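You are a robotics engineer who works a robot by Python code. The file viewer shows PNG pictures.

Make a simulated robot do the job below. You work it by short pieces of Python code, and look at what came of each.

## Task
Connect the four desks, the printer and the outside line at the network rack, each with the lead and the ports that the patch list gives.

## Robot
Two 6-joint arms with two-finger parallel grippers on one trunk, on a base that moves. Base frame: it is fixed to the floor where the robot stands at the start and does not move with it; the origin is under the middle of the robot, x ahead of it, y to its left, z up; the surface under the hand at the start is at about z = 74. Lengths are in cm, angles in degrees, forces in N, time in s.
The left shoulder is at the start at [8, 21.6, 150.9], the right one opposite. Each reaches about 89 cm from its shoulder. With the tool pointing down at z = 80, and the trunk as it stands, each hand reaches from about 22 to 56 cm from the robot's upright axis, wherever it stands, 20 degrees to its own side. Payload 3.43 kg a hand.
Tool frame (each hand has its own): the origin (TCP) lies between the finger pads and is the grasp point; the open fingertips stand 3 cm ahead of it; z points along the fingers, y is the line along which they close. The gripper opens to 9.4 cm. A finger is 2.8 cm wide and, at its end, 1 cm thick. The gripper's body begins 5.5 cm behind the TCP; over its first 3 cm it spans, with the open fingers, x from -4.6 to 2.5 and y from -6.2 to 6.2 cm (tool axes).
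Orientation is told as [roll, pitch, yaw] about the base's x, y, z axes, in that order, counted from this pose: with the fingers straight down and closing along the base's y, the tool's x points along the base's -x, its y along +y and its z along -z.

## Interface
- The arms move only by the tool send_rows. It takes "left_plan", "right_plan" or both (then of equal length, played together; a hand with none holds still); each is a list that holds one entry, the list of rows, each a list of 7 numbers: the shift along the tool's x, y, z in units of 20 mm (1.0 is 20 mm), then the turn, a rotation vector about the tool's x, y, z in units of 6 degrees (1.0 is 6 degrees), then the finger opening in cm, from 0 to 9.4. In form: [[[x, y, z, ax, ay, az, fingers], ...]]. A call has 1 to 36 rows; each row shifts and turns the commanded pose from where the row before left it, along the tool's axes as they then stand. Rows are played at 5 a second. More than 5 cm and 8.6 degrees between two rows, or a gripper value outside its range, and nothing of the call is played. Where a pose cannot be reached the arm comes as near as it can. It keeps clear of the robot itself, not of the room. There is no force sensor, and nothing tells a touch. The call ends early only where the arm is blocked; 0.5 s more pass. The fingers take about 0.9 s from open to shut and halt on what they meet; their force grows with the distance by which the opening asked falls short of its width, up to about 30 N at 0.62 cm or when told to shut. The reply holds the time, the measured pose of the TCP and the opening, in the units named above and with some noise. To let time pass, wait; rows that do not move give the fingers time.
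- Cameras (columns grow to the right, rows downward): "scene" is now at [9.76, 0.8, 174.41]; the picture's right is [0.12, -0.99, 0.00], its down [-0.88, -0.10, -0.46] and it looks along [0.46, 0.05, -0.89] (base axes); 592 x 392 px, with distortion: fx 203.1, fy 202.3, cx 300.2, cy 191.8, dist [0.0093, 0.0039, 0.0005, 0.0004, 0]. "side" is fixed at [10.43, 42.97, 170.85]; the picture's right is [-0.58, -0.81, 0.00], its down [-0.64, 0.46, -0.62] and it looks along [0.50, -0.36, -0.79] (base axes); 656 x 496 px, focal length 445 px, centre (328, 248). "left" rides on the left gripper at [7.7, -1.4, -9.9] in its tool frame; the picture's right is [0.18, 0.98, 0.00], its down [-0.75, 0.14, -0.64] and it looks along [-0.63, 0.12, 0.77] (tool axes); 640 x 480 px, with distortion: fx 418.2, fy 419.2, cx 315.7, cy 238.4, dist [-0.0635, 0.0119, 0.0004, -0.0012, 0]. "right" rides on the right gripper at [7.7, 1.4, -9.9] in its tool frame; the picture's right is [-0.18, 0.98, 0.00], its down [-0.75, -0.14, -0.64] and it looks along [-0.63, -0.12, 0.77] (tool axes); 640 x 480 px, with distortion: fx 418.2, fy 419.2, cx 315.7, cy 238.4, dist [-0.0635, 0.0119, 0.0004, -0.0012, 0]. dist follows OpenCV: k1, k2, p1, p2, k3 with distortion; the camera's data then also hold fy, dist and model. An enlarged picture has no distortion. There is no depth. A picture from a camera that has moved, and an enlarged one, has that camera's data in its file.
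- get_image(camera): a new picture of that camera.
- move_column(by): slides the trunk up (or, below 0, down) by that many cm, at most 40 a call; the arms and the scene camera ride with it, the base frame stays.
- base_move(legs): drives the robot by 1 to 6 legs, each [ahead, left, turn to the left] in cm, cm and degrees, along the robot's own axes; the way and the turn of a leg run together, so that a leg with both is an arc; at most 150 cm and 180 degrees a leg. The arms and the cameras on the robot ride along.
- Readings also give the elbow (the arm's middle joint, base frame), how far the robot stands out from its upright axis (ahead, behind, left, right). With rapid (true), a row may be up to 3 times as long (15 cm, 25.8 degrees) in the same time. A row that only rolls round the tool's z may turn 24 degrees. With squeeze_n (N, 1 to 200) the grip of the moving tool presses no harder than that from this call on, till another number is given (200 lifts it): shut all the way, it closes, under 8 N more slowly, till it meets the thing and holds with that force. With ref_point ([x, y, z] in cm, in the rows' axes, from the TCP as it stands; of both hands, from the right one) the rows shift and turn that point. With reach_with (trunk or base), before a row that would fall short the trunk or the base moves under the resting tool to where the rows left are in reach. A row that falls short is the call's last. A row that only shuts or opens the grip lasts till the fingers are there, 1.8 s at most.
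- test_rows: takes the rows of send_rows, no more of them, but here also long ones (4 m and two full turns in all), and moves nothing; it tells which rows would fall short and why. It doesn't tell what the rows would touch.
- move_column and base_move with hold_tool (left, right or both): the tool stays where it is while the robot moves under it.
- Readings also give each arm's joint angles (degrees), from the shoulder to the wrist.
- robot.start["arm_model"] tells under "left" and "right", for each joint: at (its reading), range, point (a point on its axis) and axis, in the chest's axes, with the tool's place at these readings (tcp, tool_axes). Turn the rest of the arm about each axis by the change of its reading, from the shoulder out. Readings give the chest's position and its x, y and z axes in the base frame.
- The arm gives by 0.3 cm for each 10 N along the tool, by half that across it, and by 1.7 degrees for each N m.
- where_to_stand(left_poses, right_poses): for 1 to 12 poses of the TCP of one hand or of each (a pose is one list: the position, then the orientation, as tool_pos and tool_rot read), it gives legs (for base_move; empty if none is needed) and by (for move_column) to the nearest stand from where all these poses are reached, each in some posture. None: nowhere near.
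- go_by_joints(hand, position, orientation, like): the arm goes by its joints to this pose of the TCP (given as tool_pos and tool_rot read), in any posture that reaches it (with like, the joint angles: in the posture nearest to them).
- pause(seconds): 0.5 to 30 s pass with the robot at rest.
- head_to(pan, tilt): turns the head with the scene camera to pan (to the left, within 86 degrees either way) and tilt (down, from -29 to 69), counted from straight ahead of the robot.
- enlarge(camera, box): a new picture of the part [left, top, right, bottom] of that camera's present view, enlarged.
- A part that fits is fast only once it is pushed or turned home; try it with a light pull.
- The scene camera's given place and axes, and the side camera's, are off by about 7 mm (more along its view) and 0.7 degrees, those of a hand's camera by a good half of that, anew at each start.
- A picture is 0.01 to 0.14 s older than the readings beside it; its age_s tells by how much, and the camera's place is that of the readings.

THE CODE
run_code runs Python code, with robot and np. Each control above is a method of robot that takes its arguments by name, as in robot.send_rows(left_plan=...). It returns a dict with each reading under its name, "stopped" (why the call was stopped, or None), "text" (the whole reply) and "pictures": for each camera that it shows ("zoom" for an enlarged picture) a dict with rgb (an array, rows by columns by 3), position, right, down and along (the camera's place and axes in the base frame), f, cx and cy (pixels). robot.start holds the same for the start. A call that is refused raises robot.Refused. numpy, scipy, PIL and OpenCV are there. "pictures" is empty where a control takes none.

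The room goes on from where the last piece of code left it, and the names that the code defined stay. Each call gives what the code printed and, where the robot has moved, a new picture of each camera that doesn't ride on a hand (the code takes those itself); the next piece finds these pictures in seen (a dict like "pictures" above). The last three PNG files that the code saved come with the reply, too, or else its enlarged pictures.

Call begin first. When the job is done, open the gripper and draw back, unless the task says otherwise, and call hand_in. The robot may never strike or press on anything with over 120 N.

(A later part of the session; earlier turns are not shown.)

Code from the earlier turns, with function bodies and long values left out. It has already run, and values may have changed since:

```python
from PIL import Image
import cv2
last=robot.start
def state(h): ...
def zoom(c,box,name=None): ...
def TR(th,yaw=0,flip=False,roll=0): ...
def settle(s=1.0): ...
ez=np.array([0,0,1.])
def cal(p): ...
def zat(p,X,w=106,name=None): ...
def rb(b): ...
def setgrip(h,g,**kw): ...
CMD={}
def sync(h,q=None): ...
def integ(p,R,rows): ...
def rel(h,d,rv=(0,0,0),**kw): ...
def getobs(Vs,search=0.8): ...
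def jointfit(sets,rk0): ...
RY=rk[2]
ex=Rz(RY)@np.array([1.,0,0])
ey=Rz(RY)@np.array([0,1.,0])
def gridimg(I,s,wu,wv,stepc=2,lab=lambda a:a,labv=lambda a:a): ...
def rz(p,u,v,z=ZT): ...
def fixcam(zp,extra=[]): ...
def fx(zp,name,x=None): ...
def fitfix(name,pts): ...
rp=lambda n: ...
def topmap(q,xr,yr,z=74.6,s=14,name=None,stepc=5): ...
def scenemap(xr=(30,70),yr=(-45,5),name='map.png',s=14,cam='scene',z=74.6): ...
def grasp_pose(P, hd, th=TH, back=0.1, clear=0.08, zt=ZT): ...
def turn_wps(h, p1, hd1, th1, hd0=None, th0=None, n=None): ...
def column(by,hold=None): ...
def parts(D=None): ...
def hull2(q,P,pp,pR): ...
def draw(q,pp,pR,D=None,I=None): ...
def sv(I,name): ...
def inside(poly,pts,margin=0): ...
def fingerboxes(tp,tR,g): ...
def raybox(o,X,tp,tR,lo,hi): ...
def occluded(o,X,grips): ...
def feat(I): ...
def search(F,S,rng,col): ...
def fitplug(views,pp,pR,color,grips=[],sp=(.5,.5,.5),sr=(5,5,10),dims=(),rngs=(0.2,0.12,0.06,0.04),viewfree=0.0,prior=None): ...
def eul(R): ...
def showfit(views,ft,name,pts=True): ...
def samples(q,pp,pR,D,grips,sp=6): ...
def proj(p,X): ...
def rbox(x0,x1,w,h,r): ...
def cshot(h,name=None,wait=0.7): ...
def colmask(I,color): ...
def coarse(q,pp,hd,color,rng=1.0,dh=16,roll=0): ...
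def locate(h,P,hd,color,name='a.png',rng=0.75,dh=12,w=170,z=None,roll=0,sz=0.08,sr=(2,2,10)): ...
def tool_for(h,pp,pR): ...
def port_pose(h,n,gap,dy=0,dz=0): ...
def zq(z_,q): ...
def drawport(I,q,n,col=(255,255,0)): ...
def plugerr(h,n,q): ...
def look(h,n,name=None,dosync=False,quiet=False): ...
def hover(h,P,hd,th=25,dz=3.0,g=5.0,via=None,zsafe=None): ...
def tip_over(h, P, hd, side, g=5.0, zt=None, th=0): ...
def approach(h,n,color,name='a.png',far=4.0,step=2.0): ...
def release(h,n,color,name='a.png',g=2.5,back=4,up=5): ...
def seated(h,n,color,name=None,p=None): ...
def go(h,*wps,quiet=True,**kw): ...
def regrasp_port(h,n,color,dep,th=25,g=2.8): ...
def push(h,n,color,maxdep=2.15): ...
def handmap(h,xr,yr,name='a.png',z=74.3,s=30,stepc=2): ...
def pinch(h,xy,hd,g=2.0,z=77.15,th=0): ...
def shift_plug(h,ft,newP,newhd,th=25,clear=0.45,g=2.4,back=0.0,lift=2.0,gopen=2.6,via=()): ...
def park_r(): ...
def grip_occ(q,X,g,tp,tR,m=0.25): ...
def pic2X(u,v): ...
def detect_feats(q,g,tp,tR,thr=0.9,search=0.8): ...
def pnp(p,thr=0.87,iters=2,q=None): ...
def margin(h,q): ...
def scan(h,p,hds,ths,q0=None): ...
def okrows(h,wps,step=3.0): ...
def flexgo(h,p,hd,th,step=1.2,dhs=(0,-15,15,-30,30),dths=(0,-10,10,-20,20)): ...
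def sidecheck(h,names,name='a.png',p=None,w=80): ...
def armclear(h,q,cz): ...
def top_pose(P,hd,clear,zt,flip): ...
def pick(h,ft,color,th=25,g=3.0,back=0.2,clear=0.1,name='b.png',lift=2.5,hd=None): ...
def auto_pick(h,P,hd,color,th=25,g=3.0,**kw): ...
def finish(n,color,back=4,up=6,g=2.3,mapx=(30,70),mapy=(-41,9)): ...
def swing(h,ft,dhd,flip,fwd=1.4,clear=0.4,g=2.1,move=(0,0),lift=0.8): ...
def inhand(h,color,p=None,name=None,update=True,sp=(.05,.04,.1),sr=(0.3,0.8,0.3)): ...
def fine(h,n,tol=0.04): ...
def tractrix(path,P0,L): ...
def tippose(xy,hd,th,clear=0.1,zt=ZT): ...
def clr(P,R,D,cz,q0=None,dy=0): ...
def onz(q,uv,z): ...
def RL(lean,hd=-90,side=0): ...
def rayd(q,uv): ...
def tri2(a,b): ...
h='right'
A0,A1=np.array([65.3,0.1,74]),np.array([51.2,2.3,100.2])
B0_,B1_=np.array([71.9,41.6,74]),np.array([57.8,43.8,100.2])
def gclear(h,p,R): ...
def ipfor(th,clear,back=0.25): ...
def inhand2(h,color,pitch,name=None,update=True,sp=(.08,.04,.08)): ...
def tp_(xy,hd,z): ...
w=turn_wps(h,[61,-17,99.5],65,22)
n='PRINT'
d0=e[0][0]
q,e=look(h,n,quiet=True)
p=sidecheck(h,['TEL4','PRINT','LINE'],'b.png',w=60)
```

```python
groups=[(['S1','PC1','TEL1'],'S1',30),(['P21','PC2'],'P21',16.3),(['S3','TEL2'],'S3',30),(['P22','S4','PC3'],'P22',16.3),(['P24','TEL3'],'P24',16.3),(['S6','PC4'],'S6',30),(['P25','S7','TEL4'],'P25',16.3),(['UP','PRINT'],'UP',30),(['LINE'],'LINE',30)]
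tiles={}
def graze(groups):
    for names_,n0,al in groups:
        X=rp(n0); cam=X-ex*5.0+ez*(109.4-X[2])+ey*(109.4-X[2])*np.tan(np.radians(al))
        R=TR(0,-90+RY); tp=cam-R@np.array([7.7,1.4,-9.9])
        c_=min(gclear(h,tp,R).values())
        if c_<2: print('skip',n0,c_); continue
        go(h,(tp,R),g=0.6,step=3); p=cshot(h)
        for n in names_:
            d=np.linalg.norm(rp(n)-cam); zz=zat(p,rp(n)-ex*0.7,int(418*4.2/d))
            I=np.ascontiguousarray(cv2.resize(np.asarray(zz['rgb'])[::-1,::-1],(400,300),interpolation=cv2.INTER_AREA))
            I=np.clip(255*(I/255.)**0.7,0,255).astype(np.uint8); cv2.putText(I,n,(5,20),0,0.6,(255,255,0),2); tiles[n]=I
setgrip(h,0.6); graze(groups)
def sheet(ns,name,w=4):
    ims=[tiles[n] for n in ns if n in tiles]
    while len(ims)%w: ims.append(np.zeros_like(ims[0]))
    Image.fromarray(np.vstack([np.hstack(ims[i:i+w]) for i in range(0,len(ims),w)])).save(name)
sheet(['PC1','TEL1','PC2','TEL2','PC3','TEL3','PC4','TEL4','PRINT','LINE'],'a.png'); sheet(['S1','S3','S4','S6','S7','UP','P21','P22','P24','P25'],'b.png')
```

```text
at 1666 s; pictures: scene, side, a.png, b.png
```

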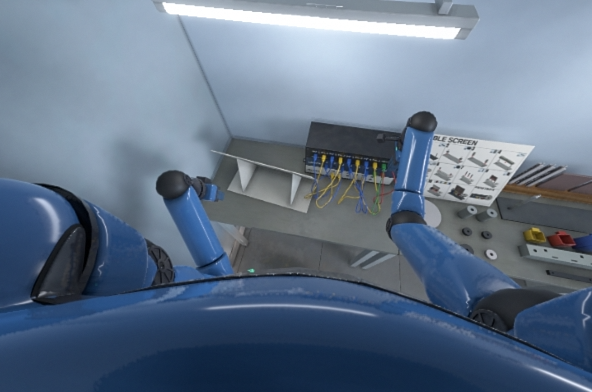

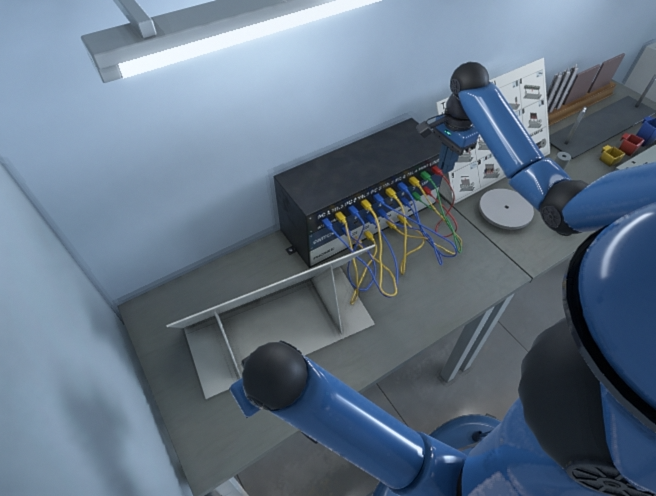

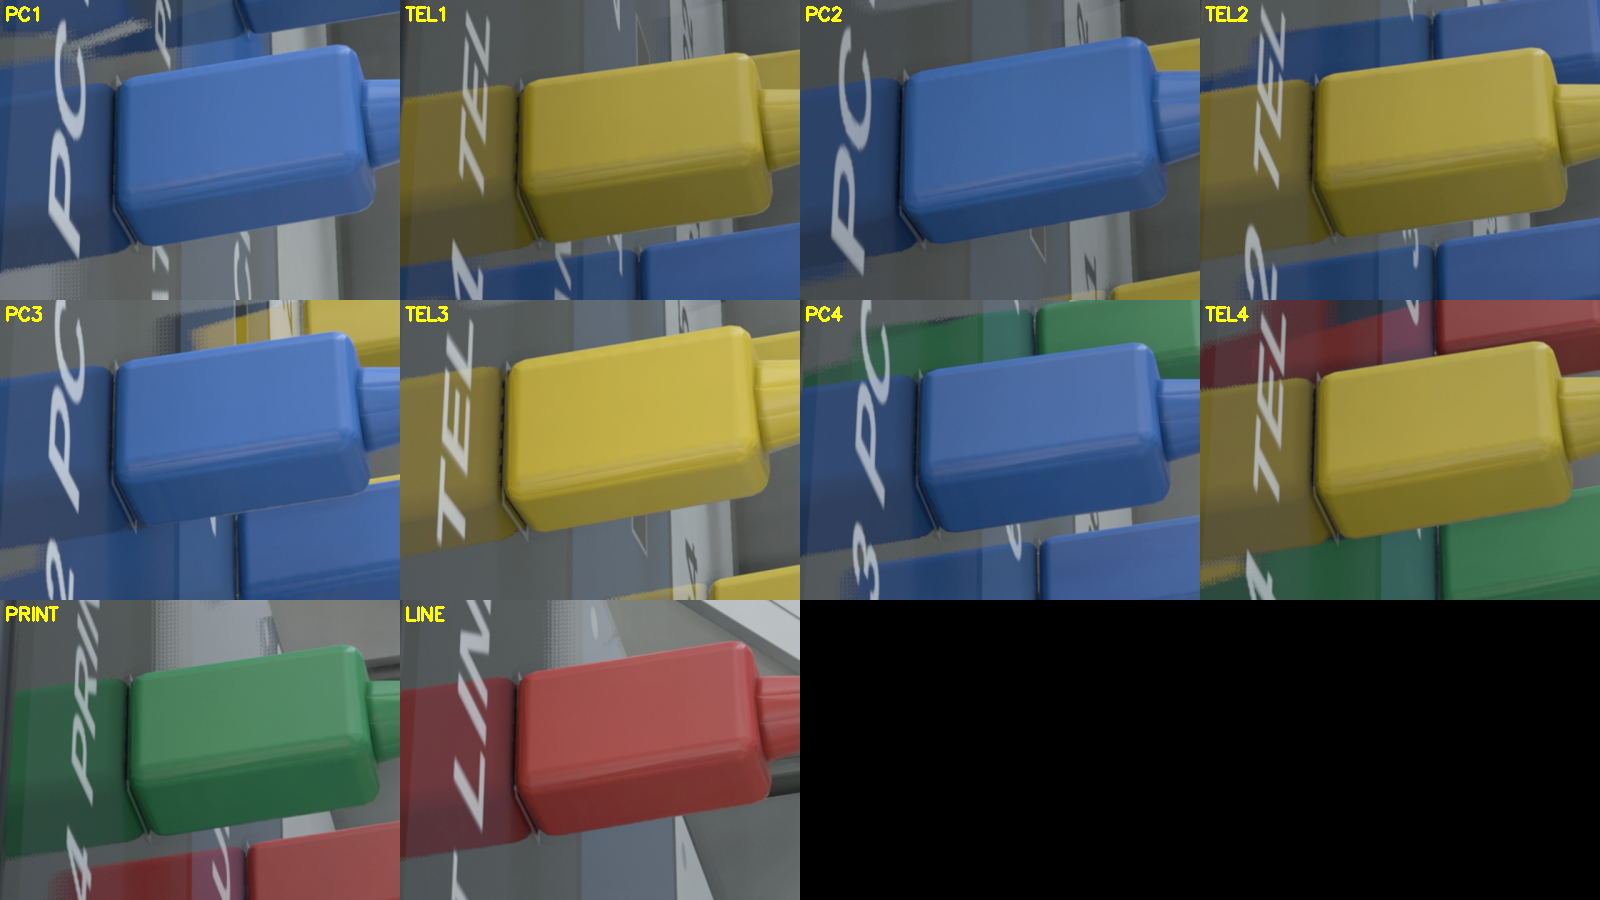

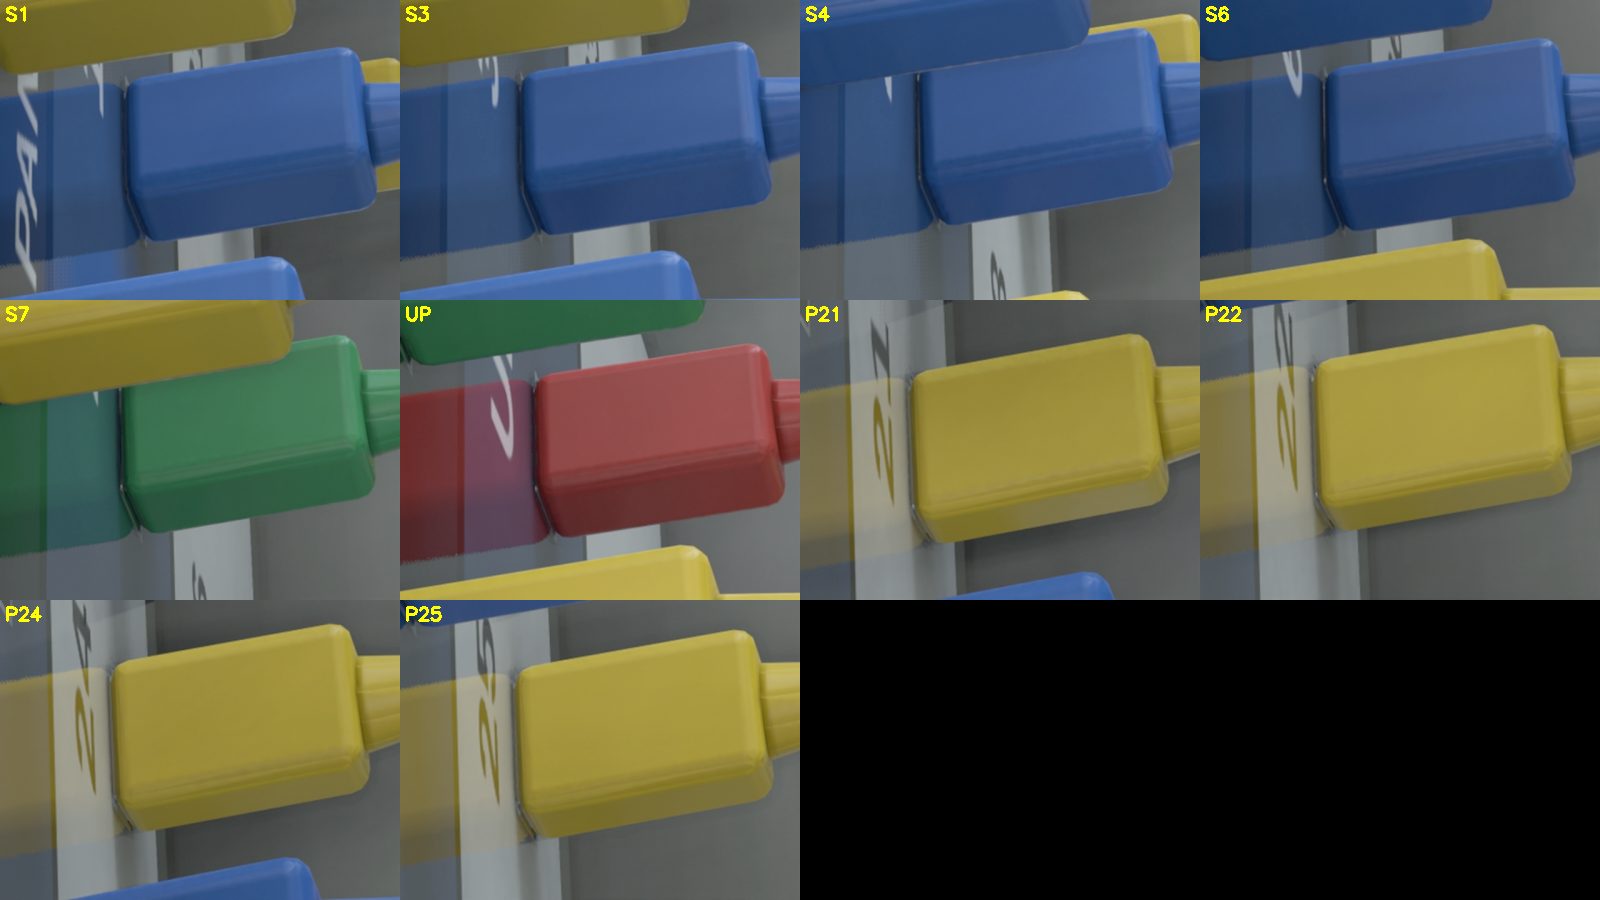

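```python
go('right',([50,-30,99.5],TR(8,-70)),g=6); go('right',*turn_wps('right',[38,-42,99],0,18)); settle(0.5); sync('right'); sync('left')
ok_=False
for P,lean in [([69,30,108],22),([68,31,108],25),([66,32,108],28)]:
    w=[([41,33,104],RL(30,-10)),([44,30,109],RL(42,-50)),([52,30,110],RL(38,-90)),(P,RL(lean))]
    if okrows('left',w): go('left',*w,g=0.6); ok_=True; print(P,lean); break
if ok_:
    p=cshot('left','b.png'); q=cal(p)
    U,V=np.meshgrid(np.linspace(0,1,1050),np.linspace(0,1,740))
    Pts=A1[None,None]+U[...,None]*(B1_-A1)+V[...,None]*(A0-A1)
    uv=proj(q,Pts.reshape(-1,3)).reshape(740,1050,2).astype(np.float32)
    Image.fromarray(cv2.remap(np.asarray(q['rgb']),uv[...,0],uv[...,1],cv2.INTER_CUBIC)).save('a.png')
```

```text
Traceback (most recent call last):
  File "code204", line 1, in <module>
    go('right',([50,-30,99.5],TR(8,-70)),g=6); go('right',*turn_wps('right',[38,-42,99],0,18)); settle(0.5); sync('right'); sync('left')
    ~~^^^^^^^^^^^^^^^^^^^^^^^^^^^^^^^^^^^^^^^
  File "code43", line 52, in go
    return _go(h,*wps,quiet=quiet,**kw)
  File "code21", line 24, in go
    if 'every row is in reach' not in t: raise Short(t)
                                         ^^^^^^^^^^^^^^
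Short: right hand would fall short: row 3 (row 3: joint 5 at its end (1 is at the shoulder); short by 1.0 cm and 2.0 degrees; the last pose is in reach with the trunk moved by 5.0 cm; with reach_with the robot looks for a place from which the rows are in reach)
at 1666 s; pictures: scene, side
```

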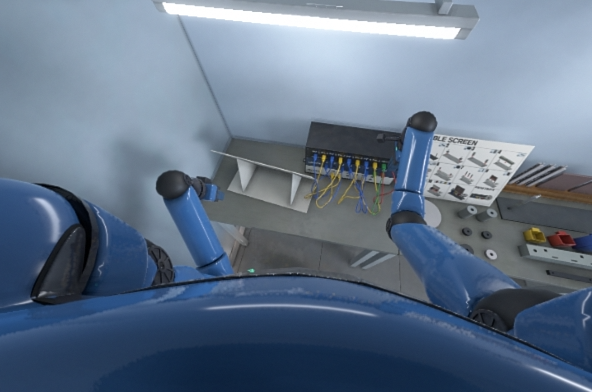

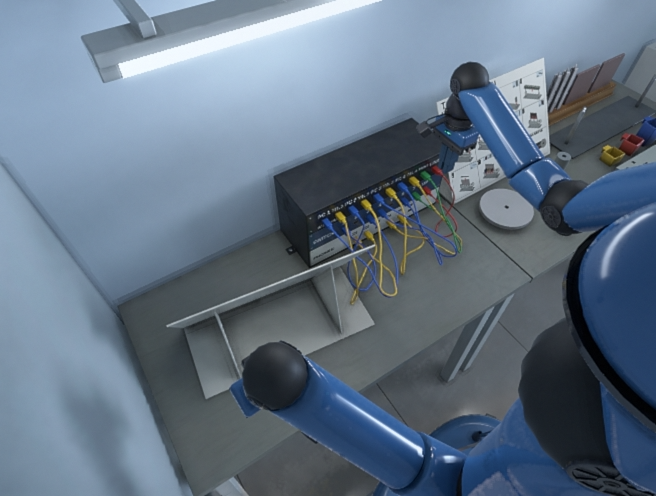

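```python
go('right',([55,-30,99.5],RL(12,-80)),([48,-33,99],RL(20,-45)),([40,-42,99],TR(20,0)),g=6); settle(0.5); sync('right'); sync('left')
ok_=False
for P,lean in [([69,30,108],22),([68,31,108],25),([66,32,108],28)]:
    w=[([41,33,104],RL(30,-10)),([44,30,109],RL(42,-50)),([52,30,110],RL(38,-90)),(P,RL(lean))]
    if okrows('left',w): go('left',*w,g=0.6); ok_=True; print(P,lean); break
if ok_:
    p=cshot('left','b.png'); q=cal(p)
    U,V=np.meshgrid(np.linspace(0,1,1050),np.linspace(0,1,740))
    Pts=A1[None,None]+U[...,None]*(B1_-A1)+V[...,None]*(A0-A1)
    uv=proj(q,Pts.reshape(-1,3)).reshape(740,1050,2).astype(np.float32)
    Image.fromarray(cv2.remap(np.asarray(q['rgb']),uv[...,0],uv[...,1],cv2.INTER_CUBIC)).save('a.png')
```

```text
[69, 30, 108] 22
at 1674 s; pictures: scene, side, b.png, a.png
```

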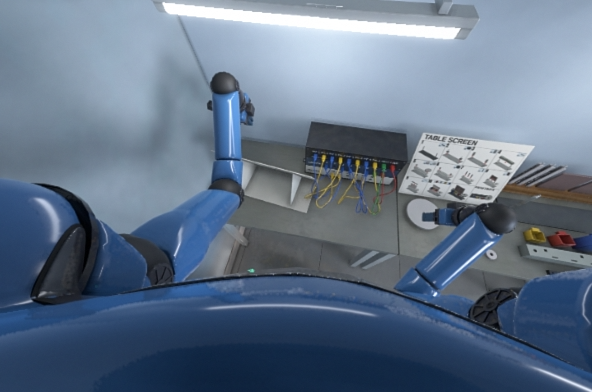

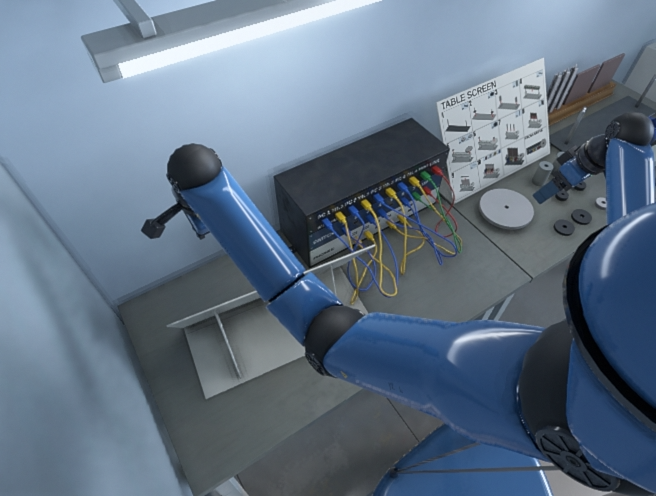

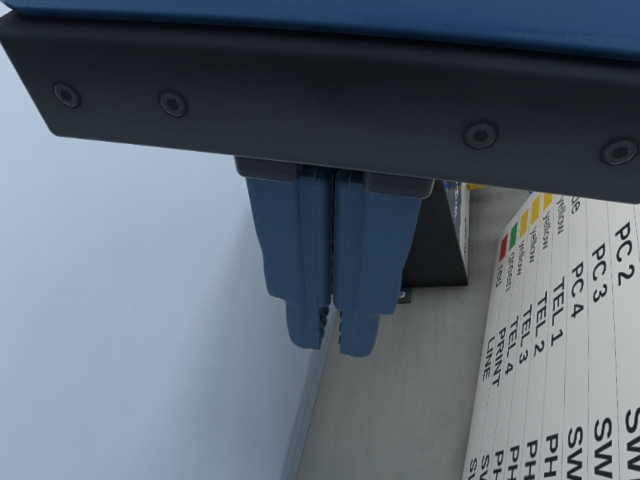

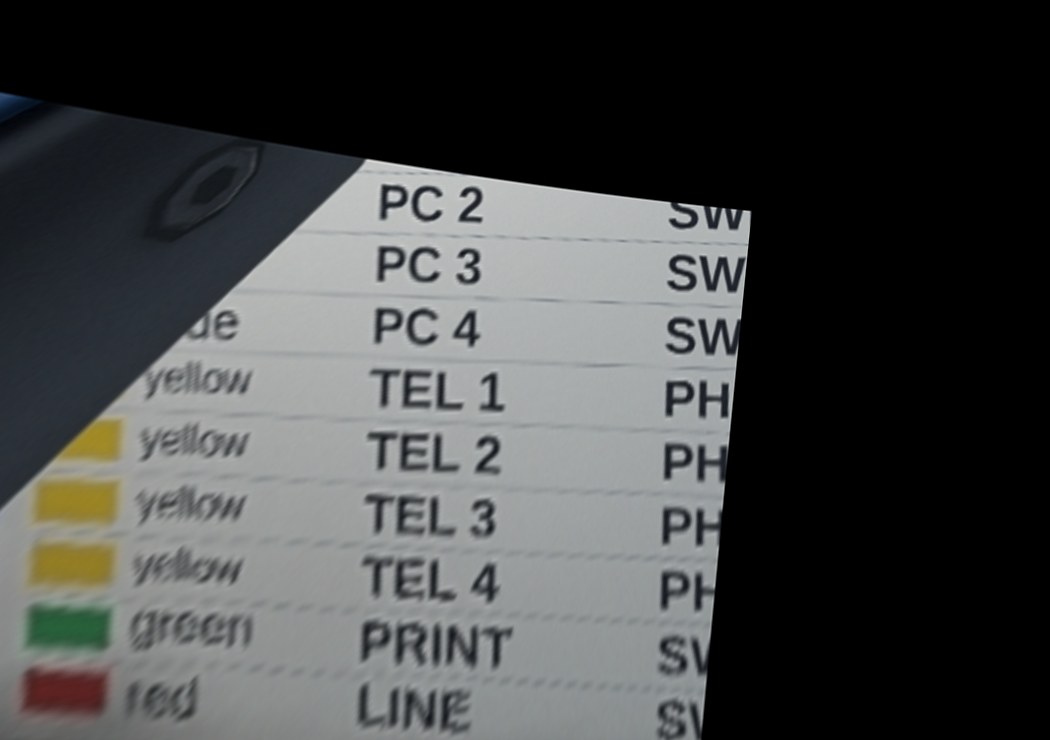

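```python
ok_=False
for P,lean,side in [([67,36,108],12,28),([67,36,108],16,25),([66,36,108],20,25)]:
    w=[(P,RL(lean,side=side))]
    print(gclear('left',np.array(P,float),w[0][1]))
    if okrows('left',w): go('left',*w); ok_=True; print(P,lean); break
if ok_:
    p=cshot('left','b.png'); q=cal(p)
    uv=proj(q,Pts.reshape(-1,3)).reshape(740,1050,2).astype(np.float32)
    Image.fromarray(cv2.remap(np.asarray(q['rgb']),uv[...,0],uv[...,1],cv2.INTER_CUBIC)).save('a.png')
```

```text
{'rail': 10.5, 'body': 11.1, 'cam': 19.2, 'strut': 18.7, 'fing': 8.7, 'wrist': 15.1}
[67, 36, 108] 12
at 1676 s; pictures: scene, side, b.png, a.png
```

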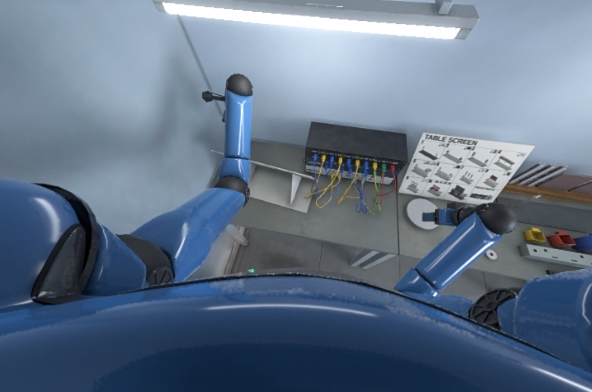

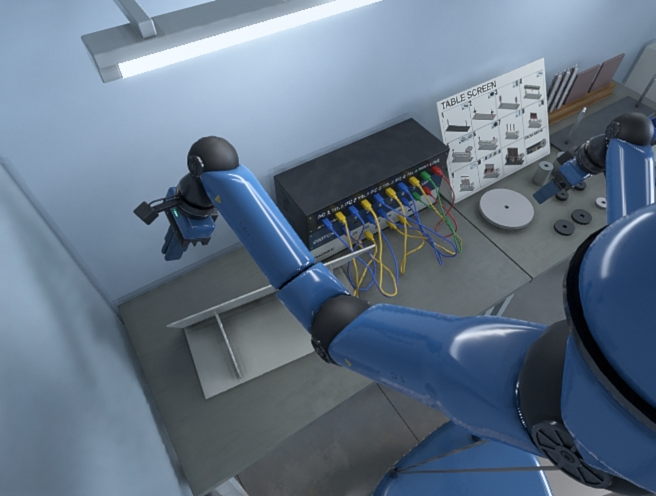

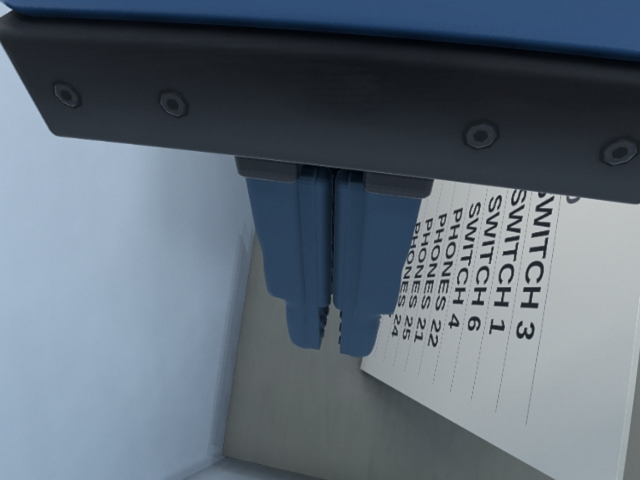

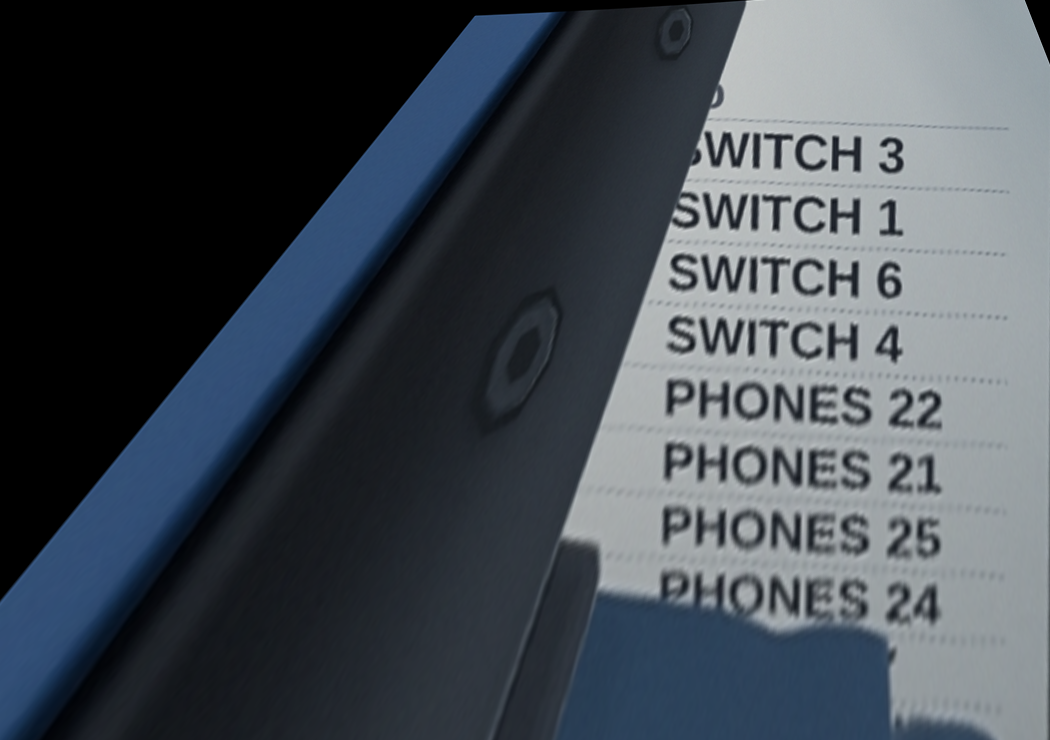

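```python
setgrip('left',9.4); p=cshot('left'); q=cal(p)
uv=proj(q,Pts.reshape(-1,3)).reshape(740,1050,2).astype(np.float32)
Image.fromarray(cv2.remap(np.asarray(q['rgb']),uv[...,0],uv[...,1],cv2.INTER_CUBIC)[370:,520:]).save('a.png')
go('left',([66,31,109],RL(24)),([52,30,110],RL(38,-90)),([44,30,109],RL(42,-50)),([41,33,104],RL(30,-10)),([36,36,100],TR(20,0)),g=9)
go('right',([37,-43,98],TR(20,0)),g=9); settle(3)
scenemap((34,86),(-44,50),name='b.png',s=12); zoom('side',[310,160,480,320],'c.png')
print(state('left'),state('right'),last['robot x, y, heading'],sep='\n')
```

```text
left: [36.08, 35.99, 100.02] [-0.1, -19.9, 0.0] g=8.98 j=[34.8, -10.6, 0.0, 133.8, 11.9, -106.4, -30.0]
right: [37.11, -42.87, 98.04] [-0.2, -19.6, 0.3] g=8.97 j=[44.1, -4.1, 0.0, 123.6, 13.8, -104.6, -38.9]
[0.16, 0.18, -0.2]
at 1687 s; pictures: scene, side, a.png, b.png, c.png
```

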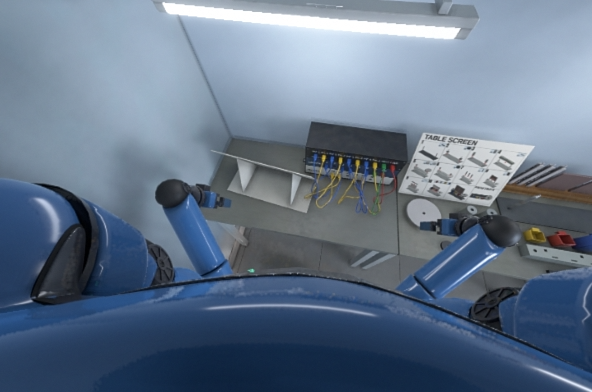

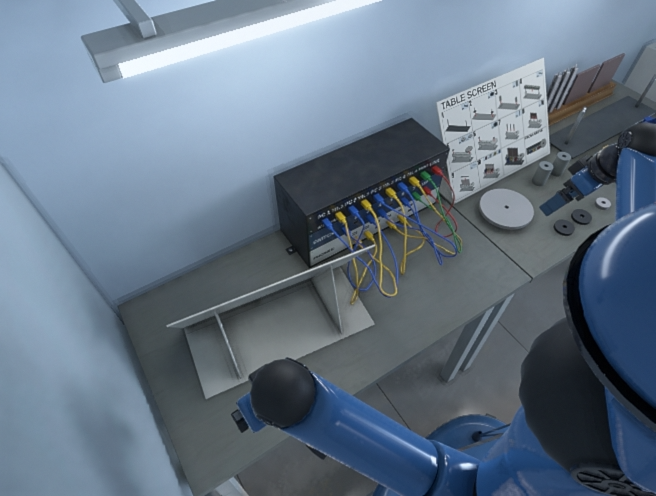

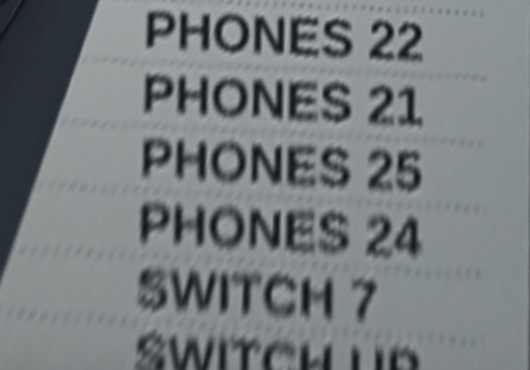

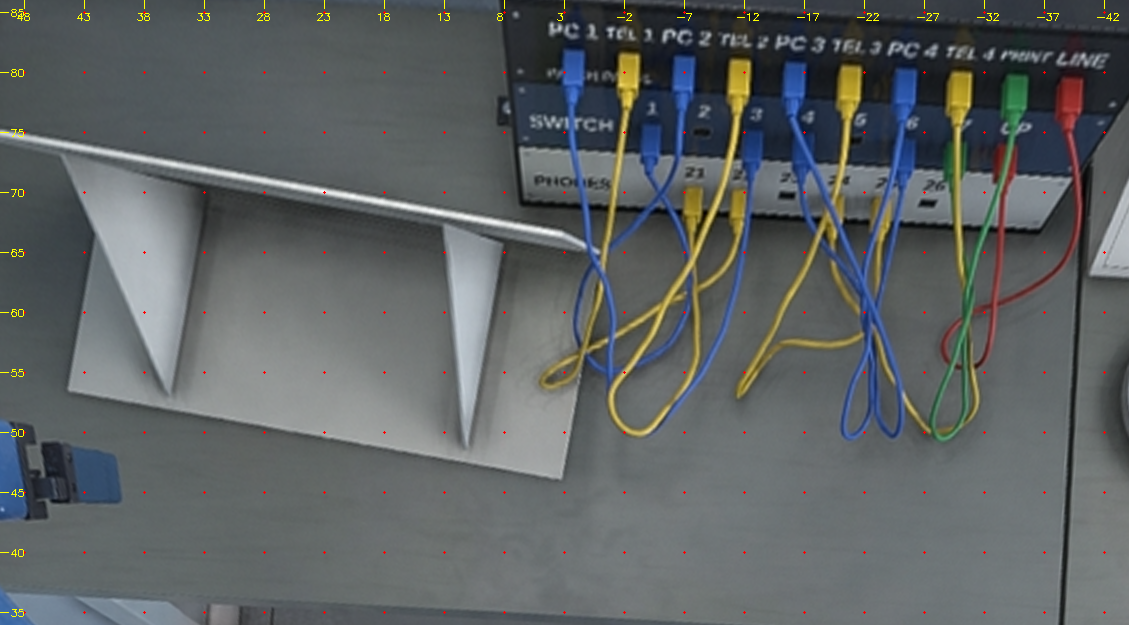

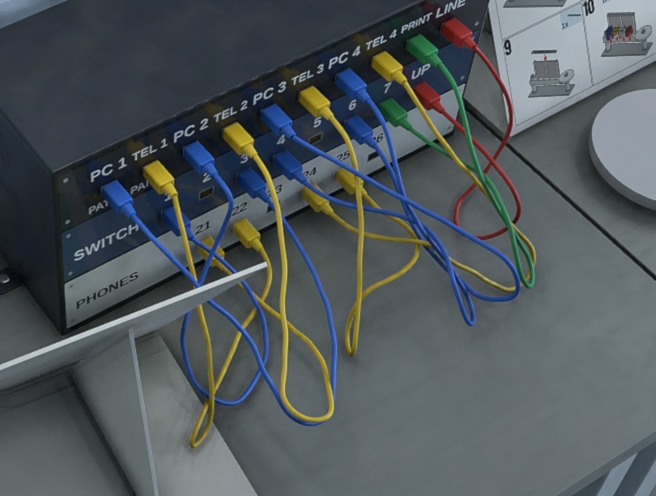

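Request:
hand_in()

```text
Handed in.
```

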